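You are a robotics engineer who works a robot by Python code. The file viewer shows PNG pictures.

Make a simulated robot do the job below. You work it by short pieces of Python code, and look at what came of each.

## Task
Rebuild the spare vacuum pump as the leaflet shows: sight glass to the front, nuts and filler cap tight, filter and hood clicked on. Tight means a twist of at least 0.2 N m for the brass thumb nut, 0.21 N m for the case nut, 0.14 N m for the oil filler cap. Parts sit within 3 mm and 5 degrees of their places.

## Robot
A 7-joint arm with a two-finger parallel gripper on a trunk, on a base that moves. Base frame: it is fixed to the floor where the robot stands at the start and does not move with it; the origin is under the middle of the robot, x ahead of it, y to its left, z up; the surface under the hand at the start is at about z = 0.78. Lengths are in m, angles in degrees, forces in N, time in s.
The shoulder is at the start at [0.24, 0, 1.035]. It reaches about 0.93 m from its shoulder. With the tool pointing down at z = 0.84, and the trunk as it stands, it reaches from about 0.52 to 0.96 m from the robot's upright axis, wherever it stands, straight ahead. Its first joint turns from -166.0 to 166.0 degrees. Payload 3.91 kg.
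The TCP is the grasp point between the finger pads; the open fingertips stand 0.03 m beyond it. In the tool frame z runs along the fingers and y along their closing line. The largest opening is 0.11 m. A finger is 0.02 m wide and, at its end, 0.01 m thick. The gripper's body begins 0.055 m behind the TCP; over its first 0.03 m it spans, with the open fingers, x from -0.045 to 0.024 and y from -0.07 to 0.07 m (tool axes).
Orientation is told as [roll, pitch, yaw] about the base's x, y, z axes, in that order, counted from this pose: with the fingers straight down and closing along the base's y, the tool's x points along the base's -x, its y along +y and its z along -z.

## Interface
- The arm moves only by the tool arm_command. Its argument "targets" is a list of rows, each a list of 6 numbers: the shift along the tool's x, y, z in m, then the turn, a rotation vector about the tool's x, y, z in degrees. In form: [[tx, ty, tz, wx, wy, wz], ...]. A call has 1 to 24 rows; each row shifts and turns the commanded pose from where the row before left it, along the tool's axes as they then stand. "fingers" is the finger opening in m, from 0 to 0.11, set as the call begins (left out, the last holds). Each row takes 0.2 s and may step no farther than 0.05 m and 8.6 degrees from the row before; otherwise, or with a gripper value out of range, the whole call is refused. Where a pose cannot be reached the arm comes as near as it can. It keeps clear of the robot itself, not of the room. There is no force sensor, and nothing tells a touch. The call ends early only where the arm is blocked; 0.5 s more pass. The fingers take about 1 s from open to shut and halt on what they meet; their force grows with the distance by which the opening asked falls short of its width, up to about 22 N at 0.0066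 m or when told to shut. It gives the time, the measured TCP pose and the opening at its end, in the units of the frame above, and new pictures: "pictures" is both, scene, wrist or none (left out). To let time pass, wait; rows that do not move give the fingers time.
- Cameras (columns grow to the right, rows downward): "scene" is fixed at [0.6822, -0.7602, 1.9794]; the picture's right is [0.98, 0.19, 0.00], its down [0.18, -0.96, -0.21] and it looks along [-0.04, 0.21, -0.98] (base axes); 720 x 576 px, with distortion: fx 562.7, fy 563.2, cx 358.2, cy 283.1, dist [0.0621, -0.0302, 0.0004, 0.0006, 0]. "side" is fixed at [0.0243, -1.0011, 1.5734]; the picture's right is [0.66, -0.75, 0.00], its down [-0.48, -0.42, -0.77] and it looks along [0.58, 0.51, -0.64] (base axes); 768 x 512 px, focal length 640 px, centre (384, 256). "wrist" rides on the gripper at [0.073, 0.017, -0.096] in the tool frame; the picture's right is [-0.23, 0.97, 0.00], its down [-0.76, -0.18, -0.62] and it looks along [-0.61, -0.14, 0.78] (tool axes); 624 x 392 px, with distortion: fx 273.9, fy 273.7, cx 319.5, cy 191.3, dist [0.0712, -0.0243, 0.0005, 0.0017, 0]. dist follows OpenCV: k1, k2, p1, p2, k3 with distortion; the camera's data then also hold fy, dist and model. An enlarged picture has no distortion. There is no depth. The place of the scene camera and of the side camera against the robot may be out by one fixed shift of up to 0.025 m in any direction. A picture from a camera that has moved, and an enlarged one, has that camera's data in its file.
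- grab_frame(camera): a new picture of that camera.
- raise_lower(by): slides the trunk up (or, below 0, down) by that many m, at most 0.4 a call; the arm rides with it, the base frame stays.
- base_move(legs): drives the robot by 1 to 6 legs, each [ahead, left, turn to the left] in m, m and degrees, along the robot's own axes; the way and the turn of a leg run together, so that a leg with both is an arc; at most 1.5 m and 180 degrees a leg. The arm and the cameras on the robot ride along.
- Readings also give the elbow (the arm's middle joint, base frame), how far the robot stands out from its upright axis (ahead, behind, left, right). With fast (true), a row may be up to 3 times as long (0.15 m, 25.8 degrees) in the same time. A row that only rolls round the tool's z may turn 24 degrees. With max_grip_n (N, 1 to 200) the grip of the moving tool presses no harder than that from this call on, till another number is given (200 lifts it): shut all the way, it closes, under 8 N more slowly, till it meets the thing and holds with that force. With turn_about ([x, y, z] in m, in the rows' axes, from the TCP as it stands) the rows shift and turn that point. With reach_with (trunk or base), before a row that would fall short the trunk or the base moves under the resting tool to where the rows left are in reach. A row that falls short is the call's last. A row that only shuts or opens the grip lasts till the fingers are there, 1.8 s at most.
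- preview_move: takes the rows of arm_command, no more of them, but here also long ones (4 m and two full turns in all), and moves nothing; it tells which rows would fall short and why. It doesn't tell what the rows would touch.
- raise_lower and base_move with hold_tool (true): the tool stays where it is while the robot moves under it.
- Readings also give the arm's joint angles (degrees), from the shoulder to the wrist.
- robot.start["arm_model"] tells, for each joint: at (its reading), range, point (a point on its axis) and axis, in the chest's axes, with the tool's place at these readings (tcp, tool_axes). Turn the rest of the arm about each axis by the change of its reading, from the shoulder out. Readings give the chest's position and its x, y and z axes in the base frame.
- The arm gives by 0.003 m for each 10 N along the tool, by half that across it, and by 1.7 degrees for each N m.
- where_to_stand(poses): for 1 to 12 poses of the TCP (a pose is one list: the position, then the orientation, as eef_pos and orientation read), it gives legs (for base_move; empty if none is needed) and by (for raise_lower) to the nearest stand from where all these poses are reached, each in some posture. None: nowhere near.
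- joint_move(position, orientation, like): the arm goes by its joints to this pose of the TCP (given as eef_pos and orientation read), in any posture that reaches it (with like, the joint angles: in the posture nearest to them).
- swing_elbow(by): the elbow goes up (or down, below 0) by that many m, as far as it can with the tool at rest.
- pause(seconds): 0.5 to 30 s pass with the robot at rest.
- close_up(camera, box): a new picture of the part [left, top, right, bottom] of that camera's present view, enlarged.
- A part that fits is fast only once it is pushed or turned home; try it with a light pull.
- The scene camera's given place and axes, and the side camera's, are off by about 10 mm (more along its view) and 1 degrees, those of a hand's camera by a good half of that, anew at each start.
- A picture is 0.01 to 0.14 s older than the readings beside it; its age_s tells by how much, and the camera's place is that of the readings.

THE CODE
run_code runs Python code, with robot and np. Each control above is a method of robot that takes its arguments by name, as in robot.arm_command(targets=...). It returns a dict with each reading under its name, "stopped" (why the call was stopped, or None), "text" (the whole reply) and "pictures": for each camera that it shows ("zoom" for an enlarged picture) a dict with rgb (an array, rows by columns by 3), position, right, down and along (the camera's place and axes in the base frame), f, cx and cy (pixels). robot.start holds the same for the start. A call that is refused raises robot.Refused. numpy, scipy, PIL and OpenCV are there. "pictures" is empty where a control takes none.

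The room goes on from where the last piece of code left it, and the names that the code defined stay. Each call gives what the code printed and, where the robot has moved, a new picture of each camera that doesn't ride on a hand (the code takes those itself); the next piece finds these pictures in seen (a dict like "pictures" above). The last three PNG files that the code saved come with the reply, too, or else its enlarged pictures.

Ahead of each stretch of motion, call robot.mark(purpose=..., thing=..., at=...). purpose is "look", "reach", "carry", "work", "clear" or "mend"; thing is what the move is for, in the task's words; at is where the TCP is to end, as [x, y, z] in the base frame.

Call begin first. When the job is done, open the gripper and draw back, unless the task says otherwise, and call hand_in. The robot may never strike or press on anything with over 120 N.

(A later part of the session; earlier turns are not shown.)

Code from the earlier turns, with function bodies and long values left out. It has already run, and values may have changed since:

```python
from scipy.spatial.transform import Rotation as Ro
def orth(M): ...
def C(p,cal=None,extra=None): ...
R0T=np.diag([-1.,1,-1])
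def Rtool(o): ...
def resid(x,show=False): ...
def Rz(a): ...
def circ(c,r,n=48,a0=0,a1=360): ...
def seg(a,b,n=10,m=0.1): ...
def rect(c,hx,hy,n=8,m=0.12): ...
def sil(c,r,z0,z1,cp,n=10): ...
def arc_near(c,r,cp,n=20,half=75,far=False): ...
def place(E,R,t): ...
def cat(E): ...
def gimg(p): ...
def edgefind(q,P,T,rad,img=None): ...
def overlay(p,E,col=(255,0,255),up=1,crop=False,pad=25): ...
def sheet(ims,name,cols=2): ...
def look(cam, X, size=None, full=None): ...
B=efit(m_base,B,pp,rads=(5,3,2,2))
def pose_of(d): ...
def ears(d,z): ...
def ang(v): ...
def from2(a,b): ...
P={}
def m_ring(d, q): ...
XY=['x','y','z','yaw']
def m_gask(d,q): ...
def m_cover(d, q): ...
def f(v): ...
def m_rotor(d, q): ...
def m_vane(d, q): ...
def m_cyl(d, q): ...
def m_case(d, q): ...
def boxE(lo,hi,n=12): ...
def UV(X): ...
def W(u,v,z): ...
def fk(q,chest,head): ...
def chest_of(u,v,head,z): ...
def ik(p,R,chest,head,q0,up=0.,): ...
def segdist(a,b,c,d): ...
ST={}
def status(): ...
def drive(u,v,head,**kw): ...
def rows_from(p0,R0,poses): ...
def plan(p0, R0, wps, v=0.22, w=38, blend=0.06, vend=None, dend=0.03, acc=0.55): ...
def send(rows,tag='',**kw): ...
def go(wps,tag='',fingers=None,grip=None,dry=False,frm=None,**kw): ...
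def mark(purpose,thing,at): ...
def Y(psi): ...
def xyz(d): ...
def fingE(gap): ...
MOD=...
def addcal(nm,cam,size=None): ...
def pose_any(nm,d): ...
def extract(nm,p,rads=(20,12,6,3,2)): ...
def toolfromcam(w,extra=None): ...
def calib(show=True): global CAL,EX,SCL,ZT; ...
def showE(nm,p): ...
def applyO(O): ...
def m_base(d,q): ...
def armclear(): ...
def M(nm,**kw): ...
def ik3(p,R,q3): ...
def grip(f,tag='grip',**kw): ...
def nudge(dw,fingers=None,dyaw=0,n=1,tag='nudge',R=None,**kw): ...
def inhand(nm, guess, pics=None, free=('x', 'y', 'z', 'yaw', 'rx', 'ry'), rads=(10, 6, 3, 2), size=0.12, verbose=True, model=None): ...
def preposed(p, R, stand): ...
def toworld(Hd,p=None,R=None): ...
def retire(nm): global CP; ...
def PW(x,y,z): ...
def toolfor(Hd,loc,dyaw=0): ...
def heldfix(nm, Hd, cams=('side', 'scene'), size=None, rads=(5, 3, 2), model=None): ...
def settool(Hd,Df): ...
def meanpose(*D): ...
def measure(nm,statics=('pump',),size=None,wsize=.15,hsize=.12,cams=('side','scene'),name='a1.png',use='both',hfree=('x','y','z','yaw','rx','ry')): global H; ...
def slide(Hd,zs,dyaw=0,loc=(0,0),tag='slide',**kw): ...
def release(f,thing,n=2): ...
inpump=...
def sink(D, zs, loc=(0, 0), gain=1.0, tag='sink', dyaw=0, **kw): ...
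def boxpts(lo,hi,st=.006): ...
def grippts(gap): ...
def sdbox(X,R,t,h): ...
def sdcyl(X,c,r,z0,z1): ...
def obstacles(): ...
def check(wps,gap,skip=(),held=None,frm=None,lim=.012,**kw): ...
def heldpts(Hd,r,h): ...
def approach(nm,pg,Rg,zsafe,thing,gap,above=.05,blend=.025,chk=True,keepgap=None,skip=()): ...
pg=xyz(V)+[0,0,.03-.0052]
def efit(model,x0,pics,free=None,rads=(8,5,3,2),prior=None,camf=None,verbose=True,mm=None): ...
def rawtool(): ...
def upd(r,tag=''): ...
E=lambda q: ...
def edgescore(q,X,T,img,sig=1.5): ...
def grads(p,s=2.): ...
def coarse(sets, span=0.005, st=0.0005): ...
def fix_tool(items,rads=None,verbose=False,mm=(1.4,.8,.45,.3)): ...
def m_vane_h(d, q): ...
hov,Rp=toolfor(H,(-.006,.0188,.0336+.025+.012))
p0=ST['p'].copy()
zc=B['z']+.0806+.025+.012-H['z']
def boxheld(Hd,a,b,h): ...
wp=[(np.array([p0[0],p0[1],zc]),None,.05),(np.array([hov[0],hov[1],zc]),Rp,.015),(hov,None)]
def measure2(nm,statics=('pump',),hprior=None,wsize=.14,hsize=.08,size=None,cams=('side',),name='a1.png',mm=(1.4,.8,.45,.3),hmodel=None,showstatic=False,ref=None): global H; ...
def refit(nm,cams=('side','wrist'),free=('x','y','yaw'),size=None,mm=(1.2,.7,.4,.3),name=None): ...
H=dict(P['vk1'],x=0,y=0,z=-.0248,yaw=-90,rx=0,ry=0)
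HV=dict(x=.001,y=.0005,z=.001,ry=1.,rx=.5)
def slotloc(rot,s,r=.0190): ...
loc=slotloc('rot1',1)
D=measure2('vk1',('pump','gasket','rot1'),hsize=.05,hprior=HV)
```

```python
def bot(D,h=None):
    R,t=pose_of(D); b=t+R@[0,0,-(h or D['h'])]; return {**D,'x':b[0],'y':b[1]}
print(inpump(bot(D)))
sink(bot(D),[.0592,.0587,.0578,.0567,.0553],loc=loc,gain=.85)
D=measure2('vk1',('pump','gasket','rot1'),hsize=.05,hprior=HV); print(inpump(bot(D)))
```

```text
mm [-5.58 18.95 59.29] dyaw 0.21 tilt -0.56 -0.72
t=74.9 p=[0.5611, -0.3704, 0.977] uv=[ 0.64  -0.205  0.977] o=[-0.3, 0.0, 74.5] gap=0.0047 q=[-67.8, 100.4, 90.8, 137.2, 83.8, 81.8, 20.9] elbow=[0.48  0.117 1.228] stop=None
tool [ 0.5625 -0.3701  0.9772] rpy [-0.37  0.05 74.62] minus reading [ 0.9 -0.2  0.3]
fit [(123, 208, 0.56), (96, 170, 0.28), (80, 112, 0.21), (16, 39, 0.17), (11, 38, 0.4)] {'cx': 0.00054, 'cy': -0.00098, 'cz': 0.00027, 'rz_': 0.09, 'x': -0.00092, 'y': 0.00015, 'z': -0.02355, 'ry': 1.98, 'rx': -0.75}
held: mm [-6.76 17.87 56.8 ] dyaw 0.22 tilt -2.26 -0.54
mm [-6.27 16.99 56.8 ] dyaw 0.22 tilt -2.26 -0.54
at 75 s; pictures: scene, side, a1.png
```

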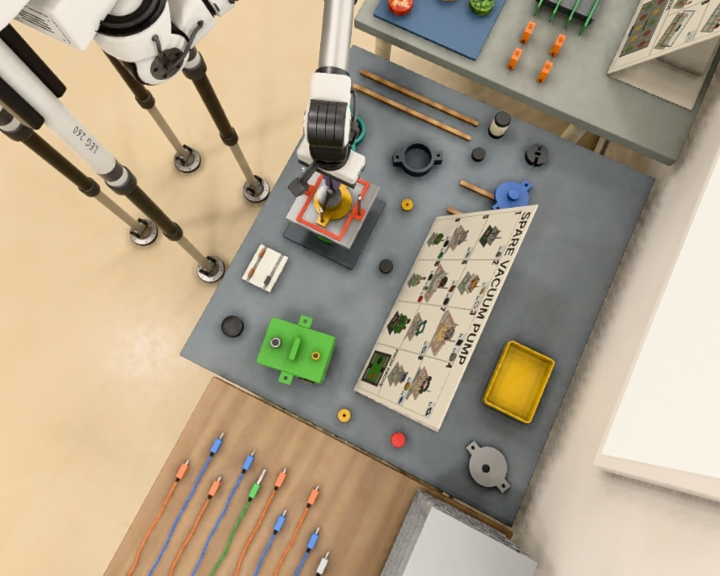

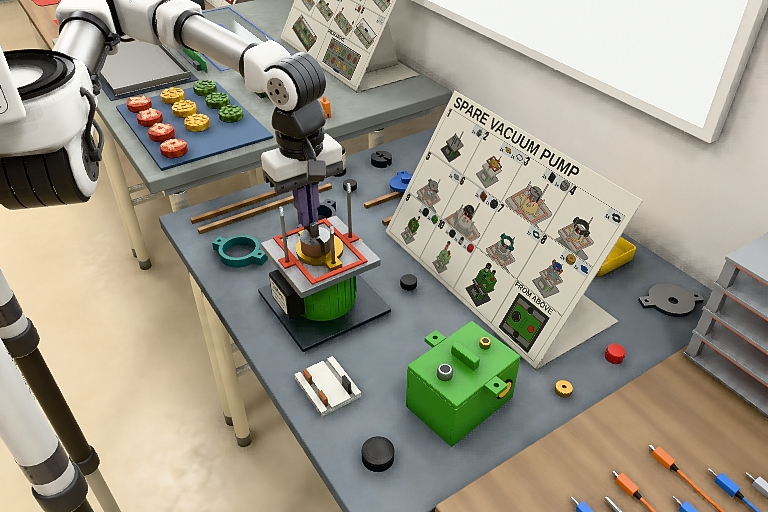

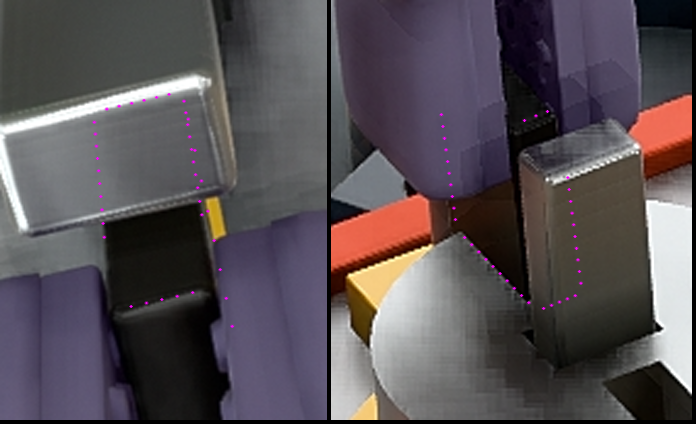

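```python
H.update(x=-.0001,y=-.0001,z=-.0248,ry=.2,rx=-.45); D=toworld(H); print(inpump(bot(D)))
zend=.0336+.0308+H['z']
sink(bot(D),[.052,.048,.044,.041,zend],loc=loc,gain=.5)
pw=look('wrist',ST['p']-[0,0,.03],.06); ps=look('side',ST['p']-[0,0,.03]); sheet([pw['rgb'],ps['rgb'][100:450,200:560]],'a1.png')
```

```text
mm [-6.14 18.58 55.55] dyaw 0.21 tilt -0.46 -0.73
t=76.3 p=[0.5607, -0.3692, 0.9622] uv=[ 0.64  -0.204  0.962] o=[-0.3, 0.0, 74.5] gap=0.0047 q=[-67.2, 99.5, 93.3, 137.4, 86.3, 80.7, 20.3] elbow=[0.482 0.113 1.223] stop=None
at 76 s; pictures: scene, side, a1.png
```

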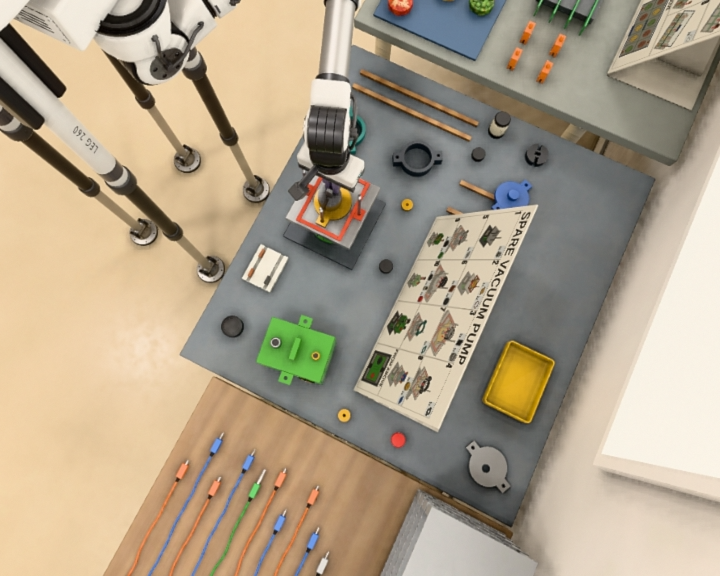

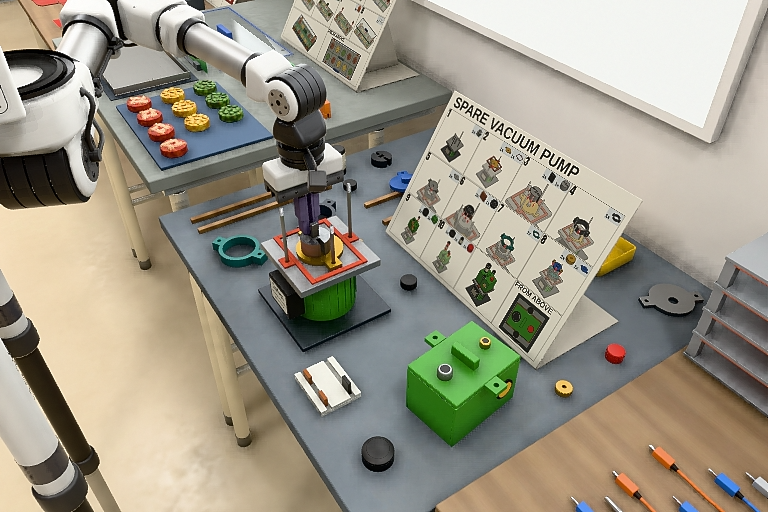

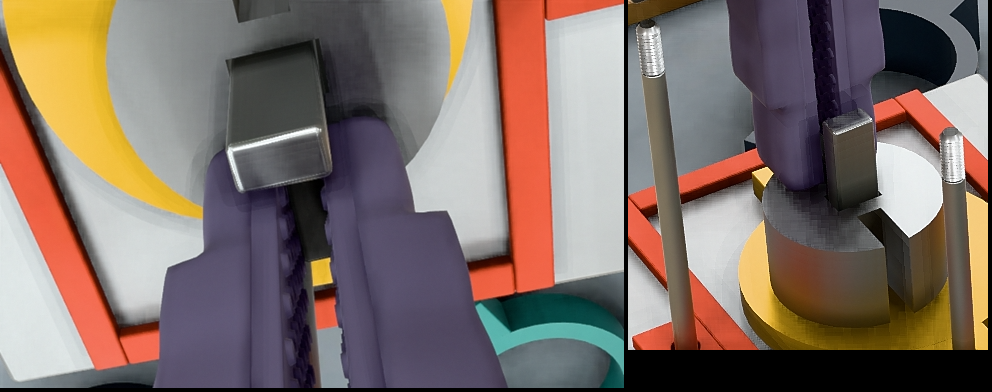

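```python
release(.02,'black vane')
X=PW(*loc,.033); P['vk1'].update(x=X[0],y=X[1],z=X[2],yaw=B['yaw']); MOD['vk1']=m_vane
V=P['vk2']; Rg=Y(V['yaw']+90); pg=xyz(V)+[0,0,.03-.005]
approach('vk2',pg,Rg,1.05,'black vane',.02,above=.025)
def look_tool(names,size=.07):
    pw=[look('wrist',xyz(P[k]),size) for k in names]; fix_tool([(M(k),p) for k,p in zip(names,pw)],verbose=True); return [overlay(C(pw[0],extra=ST['ex']),M(names[0]))]
ims=look_tool(('vk2','vb2'))
pp=[look(k,xyz(P['vk1'])) for k in ('scene','side')]
sheet(ims+[overlay(p,lambda q:M('vk1')(q)+M('rot1')(q),crop=400) for p in pp],'a1.png',3)
```

```text
t=77.1 p=[0.563, -0.3714, 0.9617] uv=[ 0.642 -0.205  0.962] o=[-0.4, 0.1, 74.5] gap=0.0194 q=[-67.2, 99.5, 93.3, 137.3, 86.3, 80.7, 20.3] elbow=[0.482 0.113 1.223] stop=None
near: {'shaft': (6.1, 0.0), 'rot1': (10.5, 0.0)}
near: {'vk2': (7.0, 0.67)}
12 rows
t=79.9 p=[0.4501, -0.555, 0.8609] uv=[ 0.583 -0.412  0.861] o=[0.1, -0.1, 73.5] gap=0.0197 q=[-23.3, 98.6, 112.0, 131.6, 98.1, 68.0, -17.3] elbow=[ 0.655 -0.086  1.205] stop=None
fit [(37, 44, 0.41), (37, 44, 0.46)] {'cx': -0.001, 'cy': -0.00192, 'cz': 0.00132, 'rz_': -0.15}
tool [ 0.4502 -0.5557  0.8606] rpy [ 0.13 -0.05 73.42] minus reading [-0.3 -1.3  0.6]
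at 80 s; pictures: scene, side, a1.png
```

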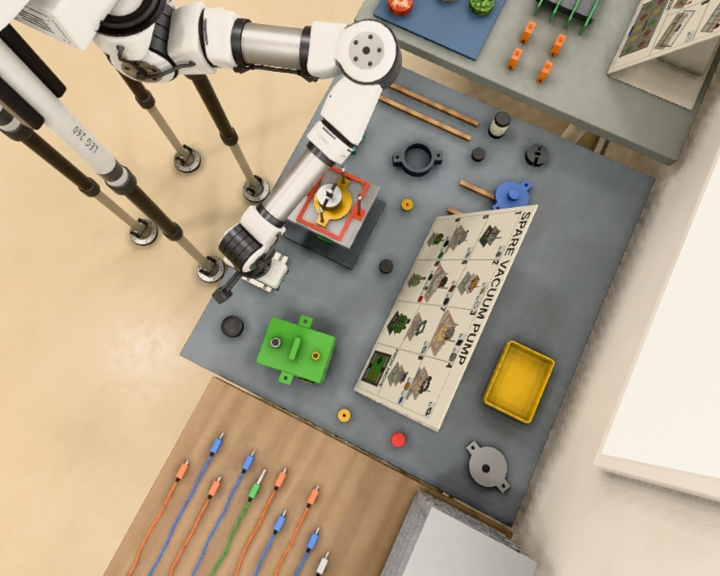

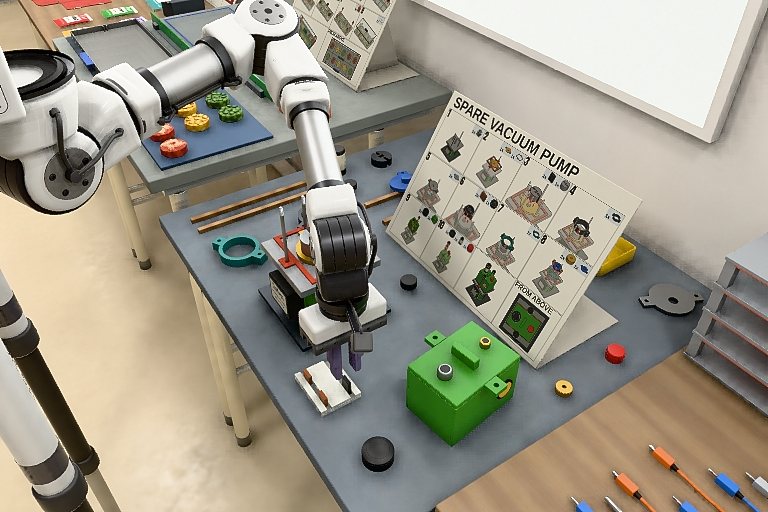

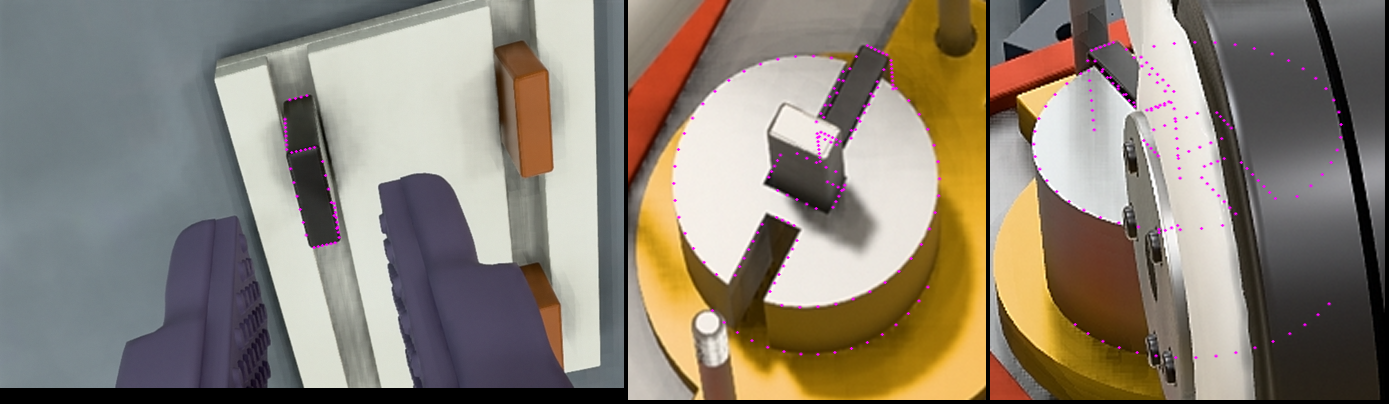

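```python
def settle_grasp(names,pg,Rg,gap=None,size=.07,tol=.0006,zt=.0008,**kw):
    go([(pg,Rg)],'at',vend=.03,dend=.008,**({} if gap is None else dict(fingers=gap)))
    ims=look_tool(names,size); e=pg-ST['p']; et=ST['R'].T@e; print('error in tool axes',(et*1000).round(2))
    if abs(et[1])>tol or abs(et[2])>zt or abs(et[0])>.002: nudge(e*.9); ims=look_tool(names,size)
    return ims
def rel(d):   # pose of d in the upright tool frame
    Ru=ST['R']@R0T; R,t=pose_of(d); Rl=Ru.T@R; tl=Ru.T@(t-ST['p']); yaw=ang(Rl[:,0]); e=Ro.from_matrix(Rl@Rz(-yaw)).as_euler('xyz',degrees=True)
    return {**d,'x':tl[0],'y':tl[1],'z':tl[2],'yaw':yaw,'rx':e[0],'ry':e[1]}
pp=[look('scene',xyz(P['rot1']))]; P['rot1']=efit(m_rotor,P['rot1'],pp,free=['x','y','yaw'],rads=(3,2,2)); print(inpump(P['rot1']))
settle_grasp(('vk2','vb2'),pg,Rg); H=rel(P['vk2']); H.update(y=-.0001,yaw=-90,rx=-.3); print({k:round(H[k],4) for k in ('x','y','z','ry')})
grip(0.0); MOD['vk2']=m_vane_h; loc=slotloc('rot1',-1); print(loc)
hov,Rp=toolfor({**H,'rx':0,'ry':0},(*loc,.0336+.025+.010)); p0=ST['p'].copy(); zc=B['z']+.0806+.025+.012-H['z']
wp=[(np.array([p0[0],p0[1],zc]),None,.05),(np.array([hov[0],hov[1],zc]),Rp,.012),(hov,None)]
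if check(wp,.006,skip=('vk2',),held=boxheld(H,.003,.0095,.025))>4:
    mark('carry','black vane',toolfor(H,(*loc,.039))[0]); go(wp,'carry vk2',vend=.05,dend=.01)
    D=measure2('vk2',('pump','gasket','rot1'),hsize=.05,hprior=dict(x=.0007,y=.0003,z=.0007,ry=.5,rx=.4)); print(inpump(bot(D)))
```

```text
fit [(98, 112, 0.08)] {'x': 0.55754, 'y': -0.38869, 'yaw': -15.35}
mm [-6.57 -0.47 33.6 ] dyaw 0.23 tilt 0.00 0.00
3 rows
t=80.8 p=[0.449, -0.5539, 0.8329] uv=[ 0.582 -0.412  0.833] o=[0.2, -0.1, 73.6] gap=0.0197 q=[-22.2, 96.2, 115.5, 130.2, 102.0, 66.7, -18.2] elbow=[ 0.659 -0.093  1.191] stop=None
fit [(36, 44, 0.33), (39, 44, 0.53)] {'cx': -0.00042, 'cy': -0.00191, 'cz': 0.0011, 'rz_': -0.08}
tool [ 0.4493 -0.5551  0.8346] rpy [ 0.13 -0.07 73.47] minus reading [-0.  -1.5  1.4]
error in tool axes [-0.39 -0.84  0.1 ]
t=81.3 p=[0.4508, -0.5542, 0.8332] uv=[ 0.584 -0.412  0.833] o=[0.1, -0.1, 73.5] gap=0.0197 q=[-22.3, 96.2, 115.6, 130.1, 102.0, 66.6, -18.0] elbow=[ 0.659 -0.093  1.191] stop=None
fit [(37, 44, 0.26), (36, 44, 0.54)] {'cx': -0.00018, 'cy': -0.00129, 'cz': 0.00128, 'rz_': -0.13}
tool [ 0.4504 -0.5551  0.8336] rpy [ 0.11 -0.07 73.45] minus reading [-0.2 -1.1  0.9]
{'x': np.float64(0.0), 'y': -0.0001, 'z': np.float64(-0.0241), 'ry': np.float64(0.0725)}
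t=82.1 p=[0.4507, -0.5543, 0.8332] uv=[ 0.584 -0.412  0.833] o=[0.1, -0.1, 73.5] gap=0.005 q=[-22.3, 96.2, 115.6, 130.1, 102.0, 66.6, -18.0] elbow=[ 0.659 -0.093  1.191] stop=None
(np.float64(-0.006492668331219022), np.float64(-0.019470976306475395))
near: {'shaft': (7.6, 0.98), 'held-shaft': (6.5, 0.98), 'held-rot1': (10.0, 0.98)}
13 rows
t=85.2 p=[0.5518, -0.4075, 0.9891] uv=[ 0.641 -0.243  0.989] o=[0.2, -0.2, 74.5] gap=0.005 q=[-60.9, 99.5, 88.1, 136.3, 81.9, 84.7, 14.7] elbow=[0.514 0.096 1.222] stop=None
tool [ 0.5513 -0.4076  0.9898] rpy [ 0.19 -0.21 74.51] minus reading [-0.1 -0.8  0.6]
fit [(139, 208, 0.43), (95, 170, 0.44), (44, 112, 0.22), (24, 39, 0.36), (29, 38, 0.34)] {'cx': 0.0002, 'cy': -0.00151, 'cz': 0.00043, 'rz_': -0.1, 'x': 0.00024, 'y': 0.00013, 'z': -0.02404, 'ry': 0.27, 'rx': 0.07}
held: mm [ -7.67 -20.03  68.92] dyaw 0.09 tilt 0.01 0.27
mm [ -7.79 -20.06  68.92] dyaw 0.09 tilt 0.01 0.27
at 85 s; pictures: scene, side, a1.png
```

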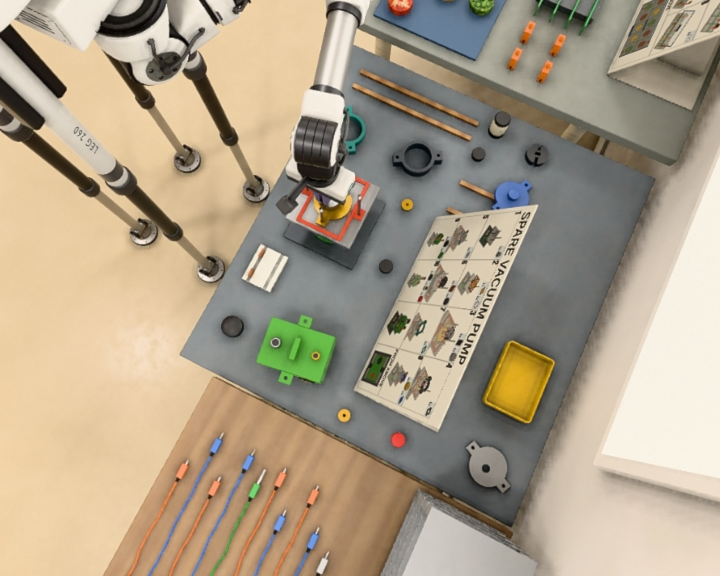

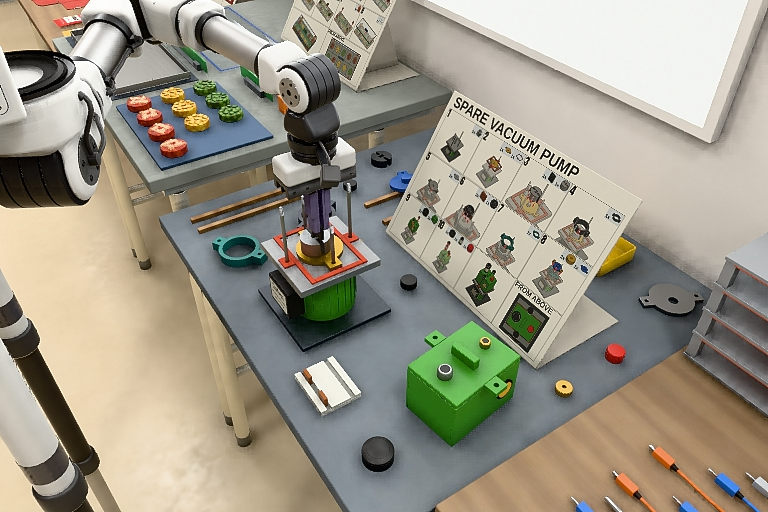

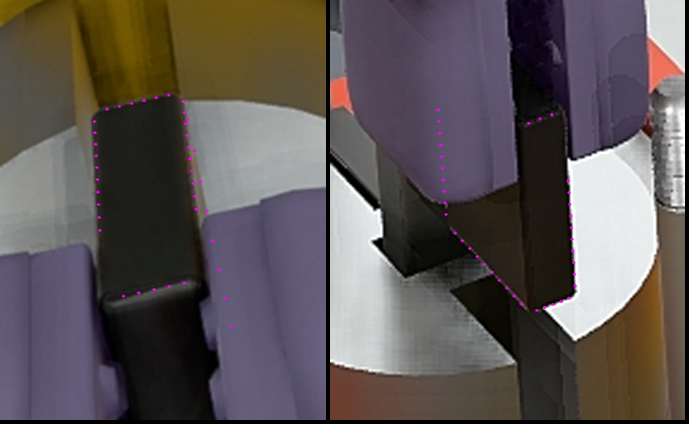

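```python
HT0=dict(x=.0001,z=.0001)
sink(bot(D),[.0655,.062,.0604,.0596],loc=loc,gain=.8)
D=measure2('vk2',('pump','gasket','rot1'),hsize=.05,hprior=HT0); print(inpump(bot(D)))
sink(bot(D),[.0591,.0586,.0577,.0565,.055],loc=loc,gain=.8)
D=measure2('vk2',('pump','gasket','rot1'),hsize=.05,hprior=HT0,name='a2.png'); print(inpump(bot(D)))
```

```text
t=86.2 p=[0.5532, -0.4071, 0.9804] uv=[ 0.643 -0.242  0.98 ] o=[0.2, -0.2, 74.5] gap=0.005 q=[-60.6, 99.0, 89.6, 136.0, 83.3, 84.1, 14.7] elbow=[0.517 0.094 1.221] stop=None
tool [ 0.5538 -0.4074  0.9806] rpy [ 0.19 -0.13 74.5 ] minus reading [-0.5 -0.6  0.7]
fit [(121, 208, 0.47), (103, 170, 0.37), (35, 112, 0.34), (25, 39, 0.45), (23, 38, 0.28)] {'cx': -0.00149, 'cy': -0.00107, 'cz': 0.00104, 'rz_': -0.01, 'x': 0.00019, 'z': -0.02402}
held: mm [ -5.34 -19.33  59.76] dyaw 0.09 tilt -0.06 0.30
mm [ -5.46 -19.39  59.76] dyaw 0.09 tilt -0.06 0.30
t=87.7 p=[0.5523, -0.4057, 0.9751] uv=[ 0.641 -0.241  0.975] o=[0.2, -0.2, 74.5] gap=0.005 q=[-60.8, 98.4, 89.7, 136.3, 83.8, 84.3, 14.6] elbow=[0.516 0.096 1.213] stop=None
tool [ 0.5525 -0.4071  0.9752] rpy [ 0.2  -0.13 74.53] minus reading [ 0.3 -1.3  0.2]
fit [(112, 208, 0.56), (95, 170, 0.41), (37, 112, 0.36), (24, 39, 0.52), (23, 38, 0.11)] {'cx': 0.00038, 'cy': -0.00143, 'cz': 0.00039, 'rz_': 0.02, 'x': 0.00018, 'z': -0.02397}
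held: mm [ -6.73 -19.38  54.45] dyaw 0.10 tilt -0.07 0.30
mm [ -6.85 -19.44  54.45] dyaw 0.10 tilt -0.07 0.30
at 88 s; pictures: scene, side, a1.png, a2.png
```

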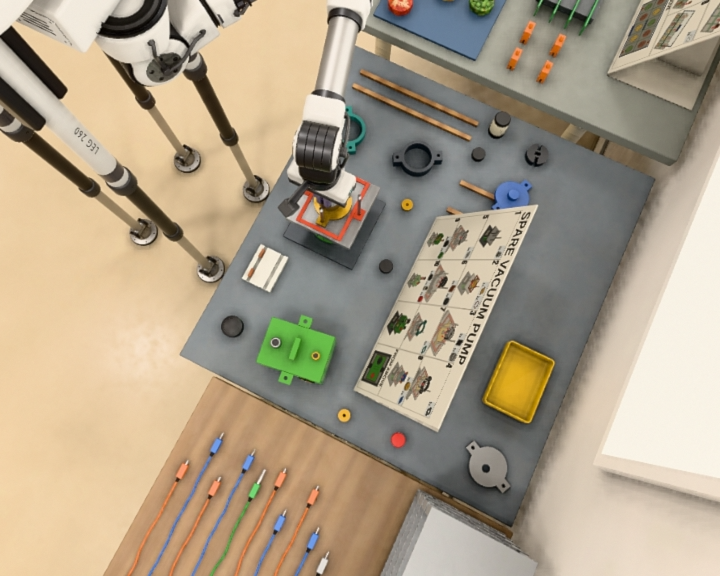

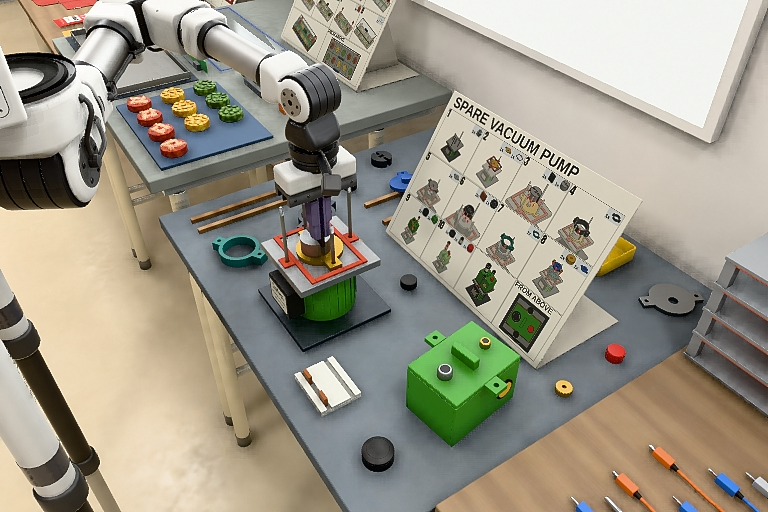

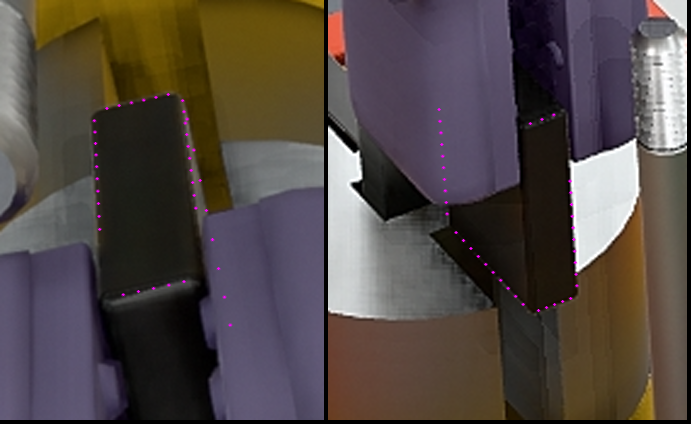

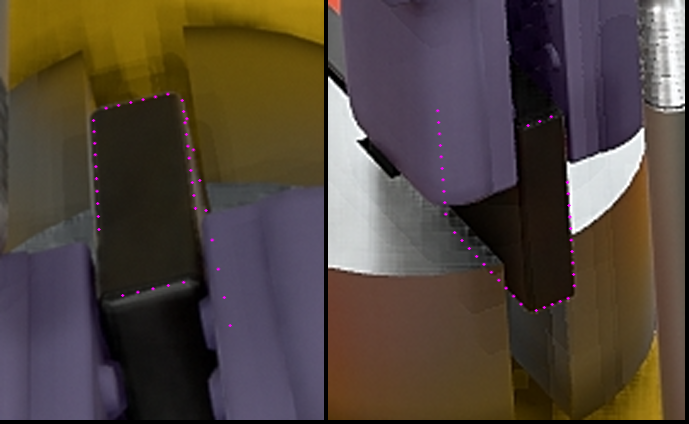

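```python
zend=.0336+.0305+H['z']
sink(bot(D),[.051,.047,.0435,.041,zend],loc=loc,gain=.5)
release(.02,'black vane')
X=PW(*loc,.033); P['vk2'].update(x=X[0],y=X[1],z=X[2],yaw=B['yaw']); MOD['vk2']=m_vane
K=P['black']; Rg=Y(K['yaw']+45); pg=xyz(K)+[0,0,.03-.014]
print(ik3(pg,Rg,105)[0])
p0=ST['p'].copy()
wp=[(np.array([p0[0],p0[1],1.05]),ST['R'],.02),(np.array([pg[0],pg[1],1.03]),Rg),(pg+[0,0,.10],None)]
if min(check(wp,.02),check([(pg,Rg)],.092,frm=(pg+[0,0,.1],Rg)))>4:
    mark('reach','black ring',pg); go(wp,'to black')
    ims=look_tool(('black',),.14)
    pp=[look(k,xyz(P['rot1'])) for k in ('scene','side')]
    sheet(ims+[overlay(p,lambda q:M('vk1')(q)+M('vk2')(q)+M('rot1')(q),crop=400) for p in pp],'a1.png',3)
```

```text
t=89.2 p=[0.5513, -0.406, 0.9617] uv=[ 0.641 -0.242  0.962] o=[0.2, -0.2, 74.5] gap=0.005 q=[-60.5, 97.6, 92.0, 136.5, 86.1, 83.4, 14.2] elbow=[0.517 0.096 1.208] stop=None
t=90.0 p=[0.5512, -0.406, 0.9617] uv=[ 0.64  -0.242  0.962] o=[0.1, -0.2, 74.5] gap=0.0198 q=[-60.5, 97.6, 92.0, 136.6, 86.2, 83.3, 14.2] elbow=[0.517 0.096 1.208] stop=None
[-75.651   83.5023 105.     104.7845 100.3358  77.3045 164.9088]
near: {'shaft': (5.4, 0.0), 'rot1': (10.6, 0.0)}
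near: {'black': (8.0, 0.82)}
20 rows
t=94.5 p=[0.7192, -0.2164, 0.9172] uv=[ 0.751 -0.014  0.917] o=[0.0, -0.1, -31.7] gap=0.0201 q=[-77.4, 82.3, 90.6, 108.4, 97.4, 91.8, 165.2] elbow=[0.422 0.143 1.116] stop=None
fit [(155, 190, 0.12)] {'cx': 0.00031, 'cy': 8e-05, 'cz': 0.00053, 'rz_': -0.12}
tool [ 0.7197 -0.2159  0.9176] rpy [ -0.03  -0.02 -31.81] minus reading [0.4 0.2 0.5]
at 94 s; pictures: scene, side, a1.png
```

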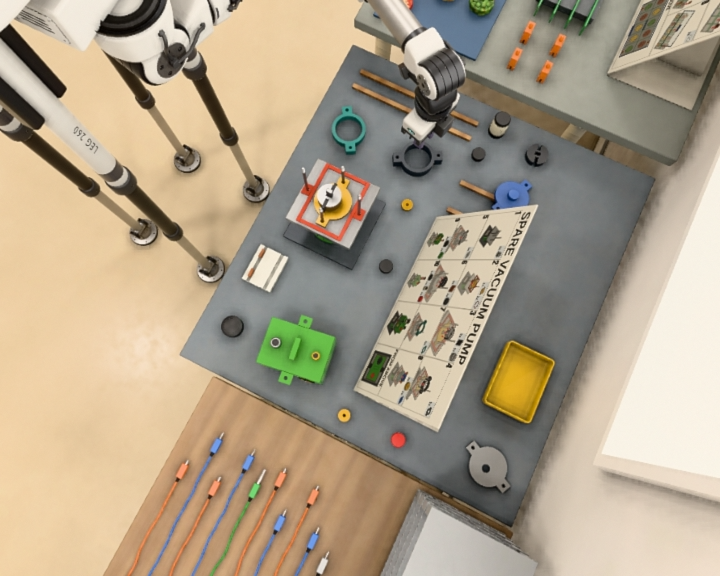

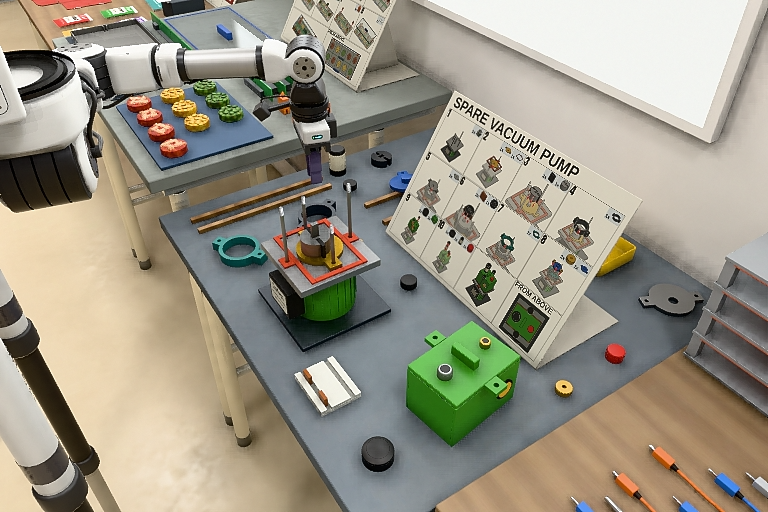

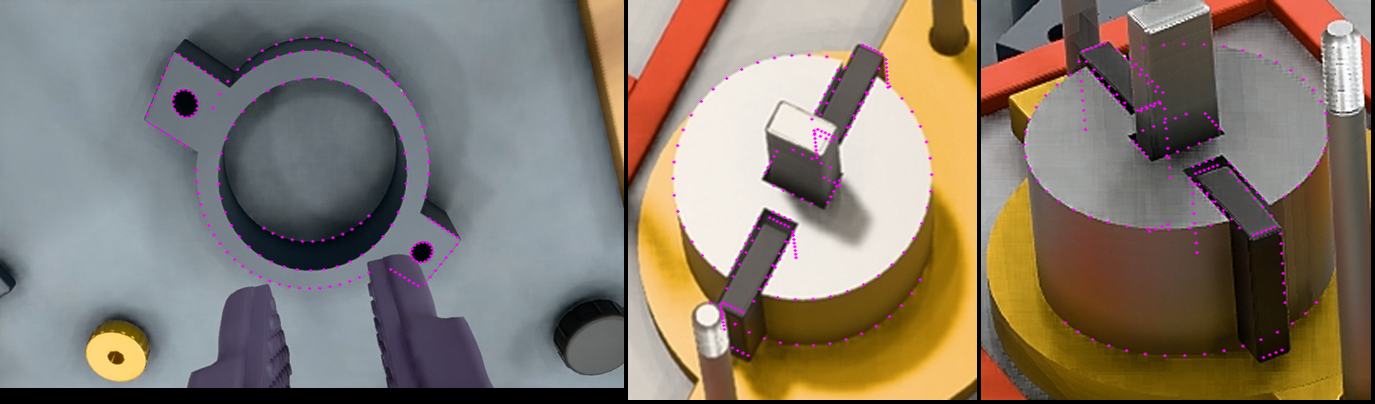

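```python
def m_vane_in(d,q):
    R,t=pose_of(d); cp=R.T@(q['position']-t); s=d['s']; E=rect([0,0,0],d['a'],d['b'],8,.15)
    if np.sign(cp[1])==s: E+=[seg([k*d['a'],s*d['b'],-.002],[k*d['a'],s*d['b'],-d['h']],8) for k in (1,-1)]+[seg([-d['a'],s*d['b'],-d['h']],[d['a'],s*d['b'],-d['h']],5,.15)]
    return place(E,R,t)
def room(rot,vs):
    pp=[look(k,xyz(P[rot])) for k in ('scene','side')]; P[rot]=efit(m_rotor,P[rot],pp,free=['x','y','yaw'],rads=(3,2,2),verbose=False); print(rot,inpump(P[rot])); pts=[]
    for nm,s in vs:
        d=efit(m_vane_in,{**P[nm],'s':s,'a':.0027,'b':.0092},pp,free=XY,rads=(3,2,2),prior=dict(z=.0005,yaw=1)); P[nm].update({k:d[k] for k in XY}); print(nm,inpump(d))
        R,t=pose_of(d); pts+=[(Rz(-B['yaw'])@(t+R@[k*.003,s*.0095,0]-xyz(B)))[:2]*1000 for k in (1,-1)]
    c=(Rz(-B['yaw'])@(xyz(P[rot])-xyz(B)))[:2]*1000; pts=np.array(pts); best=[]
    for a in np.arange(-.7,.71,.1):
        for b in np.arange(-.7,.71,.1):
            best.append((min(31-np.linalg.norm(pts-[a,b],axis=1).max(),7-np.linalg.norm(c-[a,b]),(.75-np.hypot(a,b))+.5),a,b))
    m=max(best); print('corners',pts.round(1).tolist(),'best ring offset',np.round(m,2)); return (m[1]/1000,m[2]/1000)
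rloc=room('rot1',(('vk1',1),('vk2',-1)))
settle_grasp(('black',),pg,Rg,gap=.092,size=.13,tol=.0015,zt=.002); grip(0.0)
H,ims=inhand('black',dict(x=0,y=0,z=-.016,yaw=-45),size=.13); sheet(ims,'a1.png')
```

```text
rot1 mm [-6.57 -0.47 33.6 ] dyaw 0.18 tilt 0.00 0.00
fit [(22, 32, 0.25), (15, 32, 0.45)] {'x': 0.56311, 'y': -0.37037, 'z': 0.92991, 'yaw': -14.94}
vk1 mm [-6.12 18.67 33.04] dyaw 0.64 tilt 0.00 0.00
fit [(40, 53, 0.52), (34, 53, 0.54)] {'x': 0.55234, 'y': -0.40825, 'z': 0.93002, 'yaw': -16.72}
vk2 mm [ -6.33 -20.71  33.15] dyaw -1.14 tilt 0.00 0.00
corners [[-3.2, 28.2], [-9.2, 28.1], [-3.5, -30.3], [-9.5, -30.1]] best ring offset [ 0.26 -0.7  -0.7 ]
6 rows
t=96.1 p=[0.7181, -0.2158, 0.822] uv=[ 0.75  -0.013  0.822] o=[-0.1, 0.1, -31.8] gap=0.0913 q=[-77.3, 75.8, 99.4, 104.8, 106.1, 84.8, 166.7] elbow=[0.422 0.133 1.07 ] stop=None
fit [(166, 190, 0.15)] {'cx': -0.00023, 'cy': 0.0005, 'cz': 0.00077, 'rz_': -0.02}
tool [ 0.7184 -0.2155  0.8222] rpy [ -0.1    0.17 -31.78] minus reading [0.1 0.4 0.5]
error in tool axes [-0.16  0.1   1.59]
t=97.3 p=[0.7177, -0.2159, 0.8218] uv=[ 0.749 -0.014  0.822] o=[-0.1, 0.0, -31.5] gap=0.0759 q=[-77.4, 75.8, 99.5, 104.9, 106.1, 84.8, 166.5] elbow=[0.422 0.133 1.07 ] stop=None
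fit [(168, 190, 0.13)] {'x': 0.00013, 'y': 5e-05, 'z': -0.01714, 'yaw': -45.19, 'rx': 0.02, 'ry': -0.24}
at 97 s; pictures: scene, side, a1.png
```

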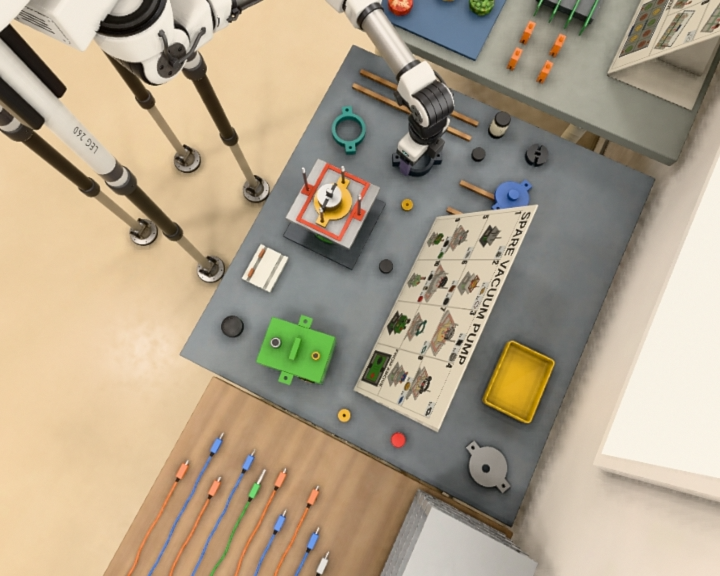

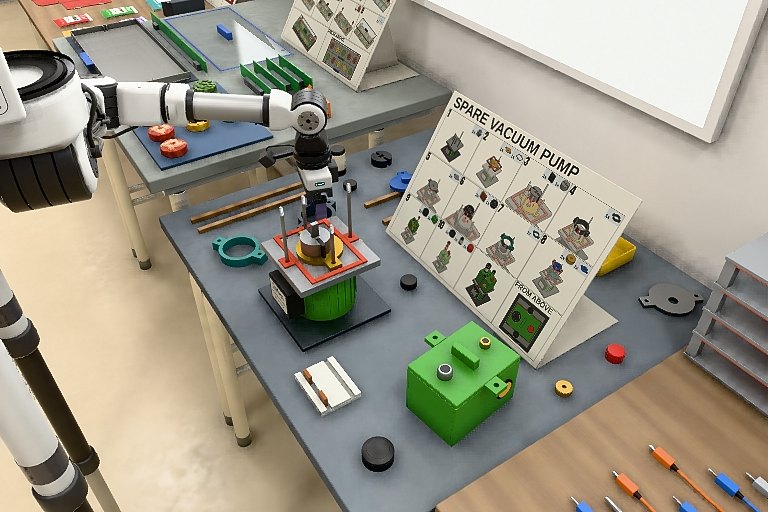

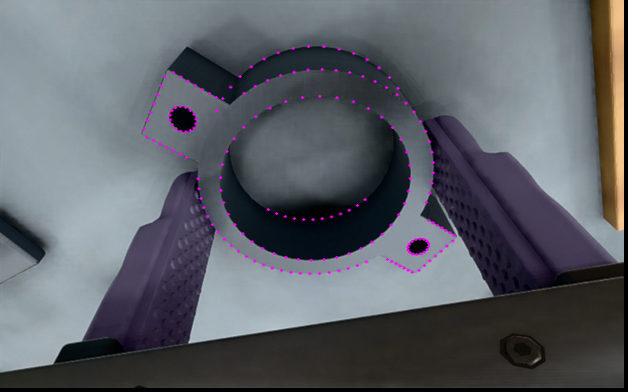

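```python
retire('black')
def ringheld(Hd):
    R,t=pose_of(Hd); h=Hd['h']; X=np.vstack([circ([0,0,z],.038,48)[0] for z in (0,-h)]+[boxpts([-.011,s*.047-.008,-h],[.011,s*.047+.008,0],.004) for s in (1,-1)]); return (X@R.T+t)@R0T
hov,Rp=toolfor(H,(0,0,.0806+.026+.012)); p0=ST['p'].copy(); zc=B['z']+.1085+.026+.012-H['z']
wp=[(np.array([p0[0],p0[1],zc]),None,.06),(np.array([hov[0],hov[1],zc]),Rp,.02),(hov,None)]
if check(wp,.076,skip=('black',),held=ringheld(H))>4:
    mark('carry','black ring',toolfor(H,(0,0,.034))[0]); go(wp,'carry black',vend=.05,dend=.01)
    HR=dict(x=.0007,y=.0003,z=.0007,yaw=.5,ry=.7,rx=.5)
    D=measure2('black',('pump','gasket','teal'),hsize=.13,hprior=HR,cams=('side','scene'))
    sink(D,[.1145,.111,.1092,.1085],loc=(-.0002,-.0002),gain=.7,dyaw=-(D['yaw']-B['yaw']))
    D=measure2('black',('pump','gasket','teal'),hsize=.13,hprior=HT0,cams=('side','scene'))
```

```text
near: {}
14 rows
t=100.6 p=[0.5627, -0.3891, 1.0342] uv=[ 0.647 -0.222  1.034] o=[0.0, 0.4, 29.8] gap=0.0759 q=[-64.6, 100.2, 80.2, 134.2, 75.6, 89.7, 64.2] elbow=[0.492 0.105 1.23 ] stop=None
tool [ 0.5632 -0.3897  1.0333] rpy [-0.01  0.46 29.76] minus reading [ 0.6 -0.2 -0.6]
fit [(103, 208, 0.5), (88, 170, 0.4), (159, 190, 0.28), (166, 190, 0.32), (161, 190, 0.26), (75, 190, 0.27)] {'cx': 0.00069, 'cy': -0.0, 'cz': -0.00023, 'rz_': 0.06, 'x': 8e-05, 'y': 1e-05, 'z': -0.01681, 'yaw': -45.23, 'ry': -0.13, 'rx': 0.13}
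held: mm [ -0.78  -0.02 119.8 ] dyaw 0.15 tilt -0.05 0.34
t=101.5 p=[0.5638, -0.3893, 1.022] uv=[ 0.648 -0.222  1.022] o=[0.0, 0.4, 29.8] gap=0.0759 q=[-64.4, 99.5, 82.0, 134.4, 77.3, 88.9, 64.2] elbow=[0.495 0.108 1.225] stop=None
tool [ 0.5643 -0.3898  1.0217] rpy [-0.05  0.44 29.79] minus reading [ 0.1 -0.3  0.3]
fit [(98, 208, 0.45), (94, 170, 0.34), (155, 190, 0.3), (172, 190, 0.26), (158, 190, 0.18), (78, 190, 0.26)] {'cx': -0.00014, 'cy': -0.0004, 'cz': 0.00074, 'rz_': 0.11, 'x': 0.00014, 'z': -0.01702}
held: mm [  0.27   0.25 107.79] dyaw 0.14 tilt -0.08 0.31
at 102 s; pictures: scene, side, a1.png
```

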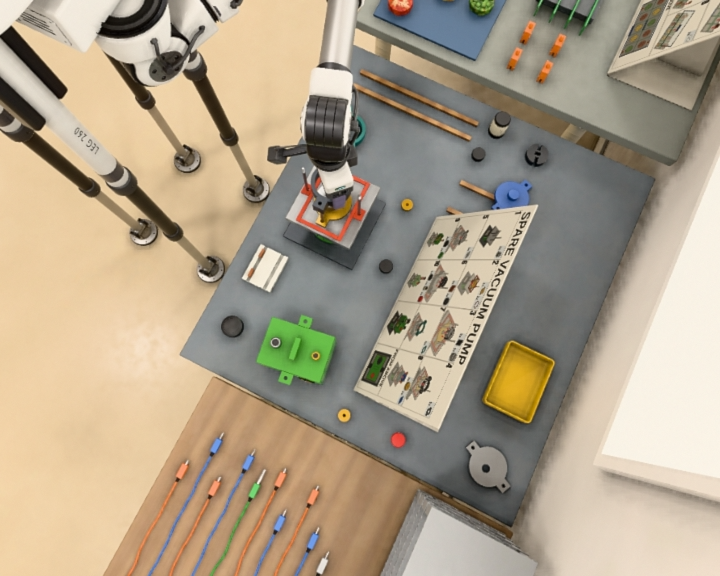

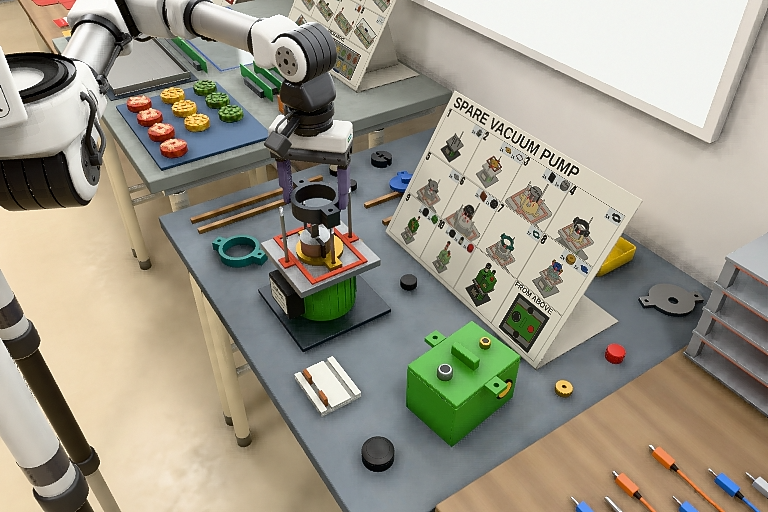

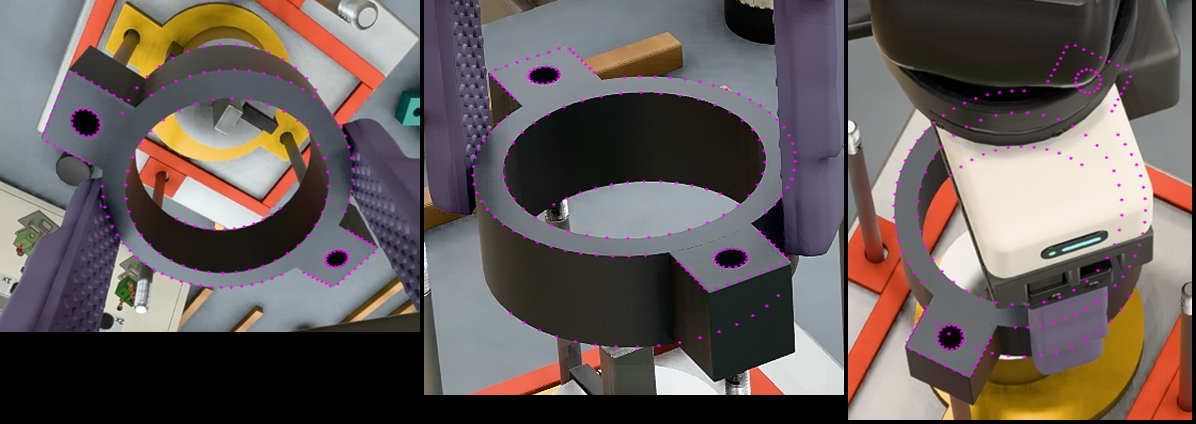

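```python
sink(D,[.1065,.1045,.101,.096,.089,.081,.073,.067,.063,.0612],loc=(-.0003,-.0003),gain=1.)
D=measure2('black',('gasket','teal'),hsize=.13,hprior=dict(x=.0003,z=.0003,ry=.3),cams=('side','scene')); print(inpump(bot(D)))
```

```text
t=103.8 p=[0.5628, -0.3907, 0.9755] uv=[ 0.648 -0.224  0.976] o=[0.0, 0.2, 29.6] gap=0.0759 q=[-63.8, 96.8, 89.3, 135.6, 84.5, 85.6, 63.1] elbow=[0.503 0.106 1.203] stop=None
tool [ 0.5635 -0.3907  0.9751] rpy [-0.01  0.27 29.72] minus reading [ 0.5 -0.6  0.3]
fit [(55, 170, 0.43), (144, 190, 0.27), (155, 190, 0.24), (155, 190, 0.2), (87, 190, 0.22)] {'cx': 0.0001, 'cy': -0.00125, 'cz': 0.00099, 'rz_': 0.05, 'x': 0.00013, 'z': -0.01701, 'ry': -0.11}
held: mm [-0.33 -0.79 61.17] dyaw 0.04 tilt 0.03 0.20
mm [-0.42 -0.8  61.17] dyaw 0.04 tilt 0.03 0.20
at 104 s; pictures: scene, side, a1.png
```

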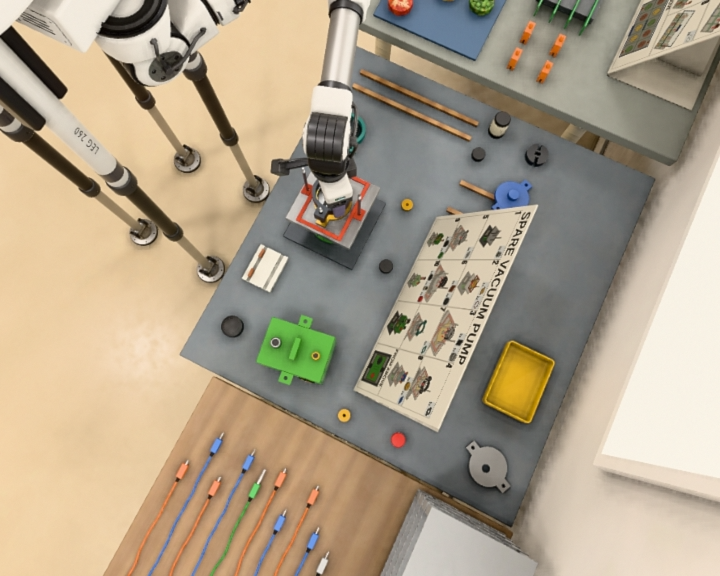

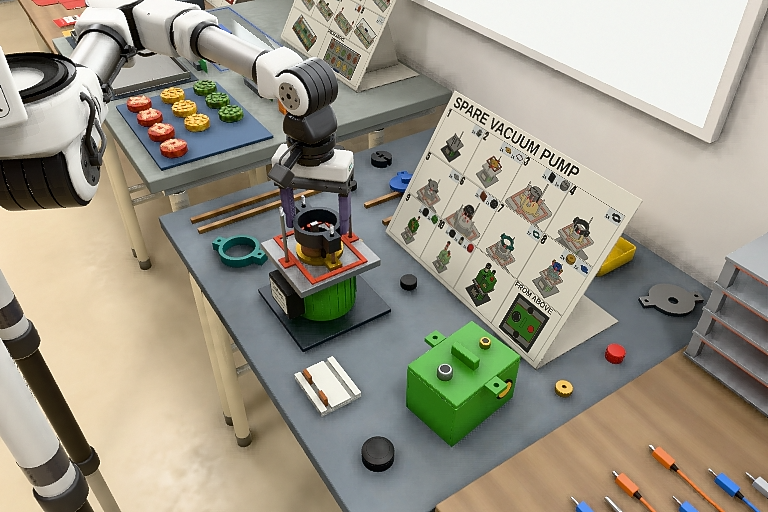

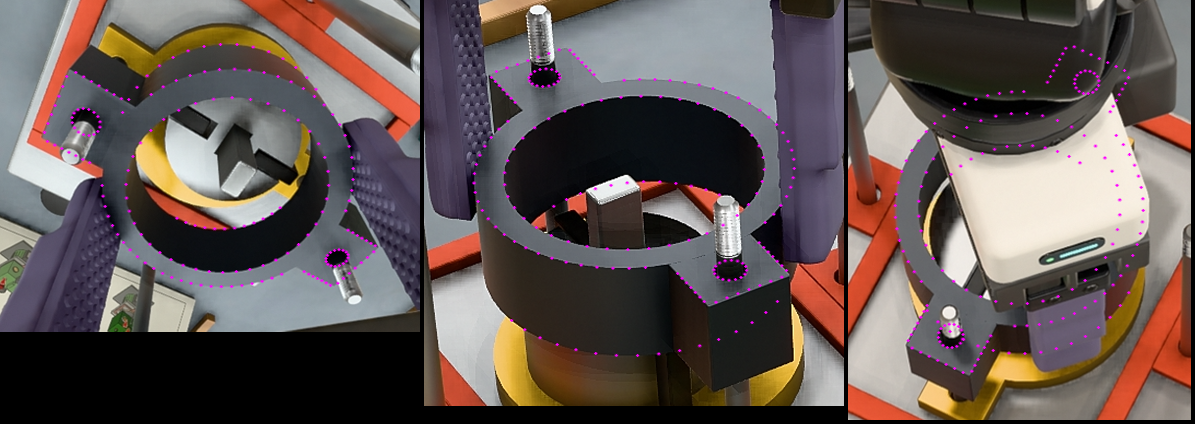

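```python
sink(bot(D),[.0605,.0597,.0589,.058,.057,.0555,.054],loc=(-.0007,-.0011),gain=1.)
D=measure2('black',('gasket','teal'),hsize=.13,hprior=dict(x=.0005,z=.001,ry=.7,rx=.5),cams=('side','scene')); print(inpump(bot(D)))
```

```text
t=105.6 p=[0.5628, -0.3908, 0.9668] uv=[ 0.648 -0.224  0.967] o=[0.0, 0.2, 29.6] gap=0.0759 q=[-63.7, 96.3, 90.5, 135.7, 85.8, 85.0, 63.0] elbow=[0.501 0.106 1.199] stop=None
tool [ 0.5639 -0.3908  0.9673] rpy [-0.04  0.2  29.73] minus reading [ 1.  -0.1  0.8]
fit [(50, 170, 0.21), (123, 190, 0.37), (162, 190, 0.34), (150, 190, 0.24), (81, 190, 0.39)] {'cx': 0.00105, 'cy': -0.00057, 'cz': 0.00123, 'rz_': 0.23, 'x': 4e-05, 'z': -0.01676, 'ry': -0.13, 'rx': 0.15}
held: mm [ 0.1  -0.88 53.75] dyaw 0.08 tilt 0.06 0.12
mm [ 0.04 -0.87 53.75] dyaw 0.08 tilt 0.06 0.12
at 106 s; pictures: scene, side, a1.png
```

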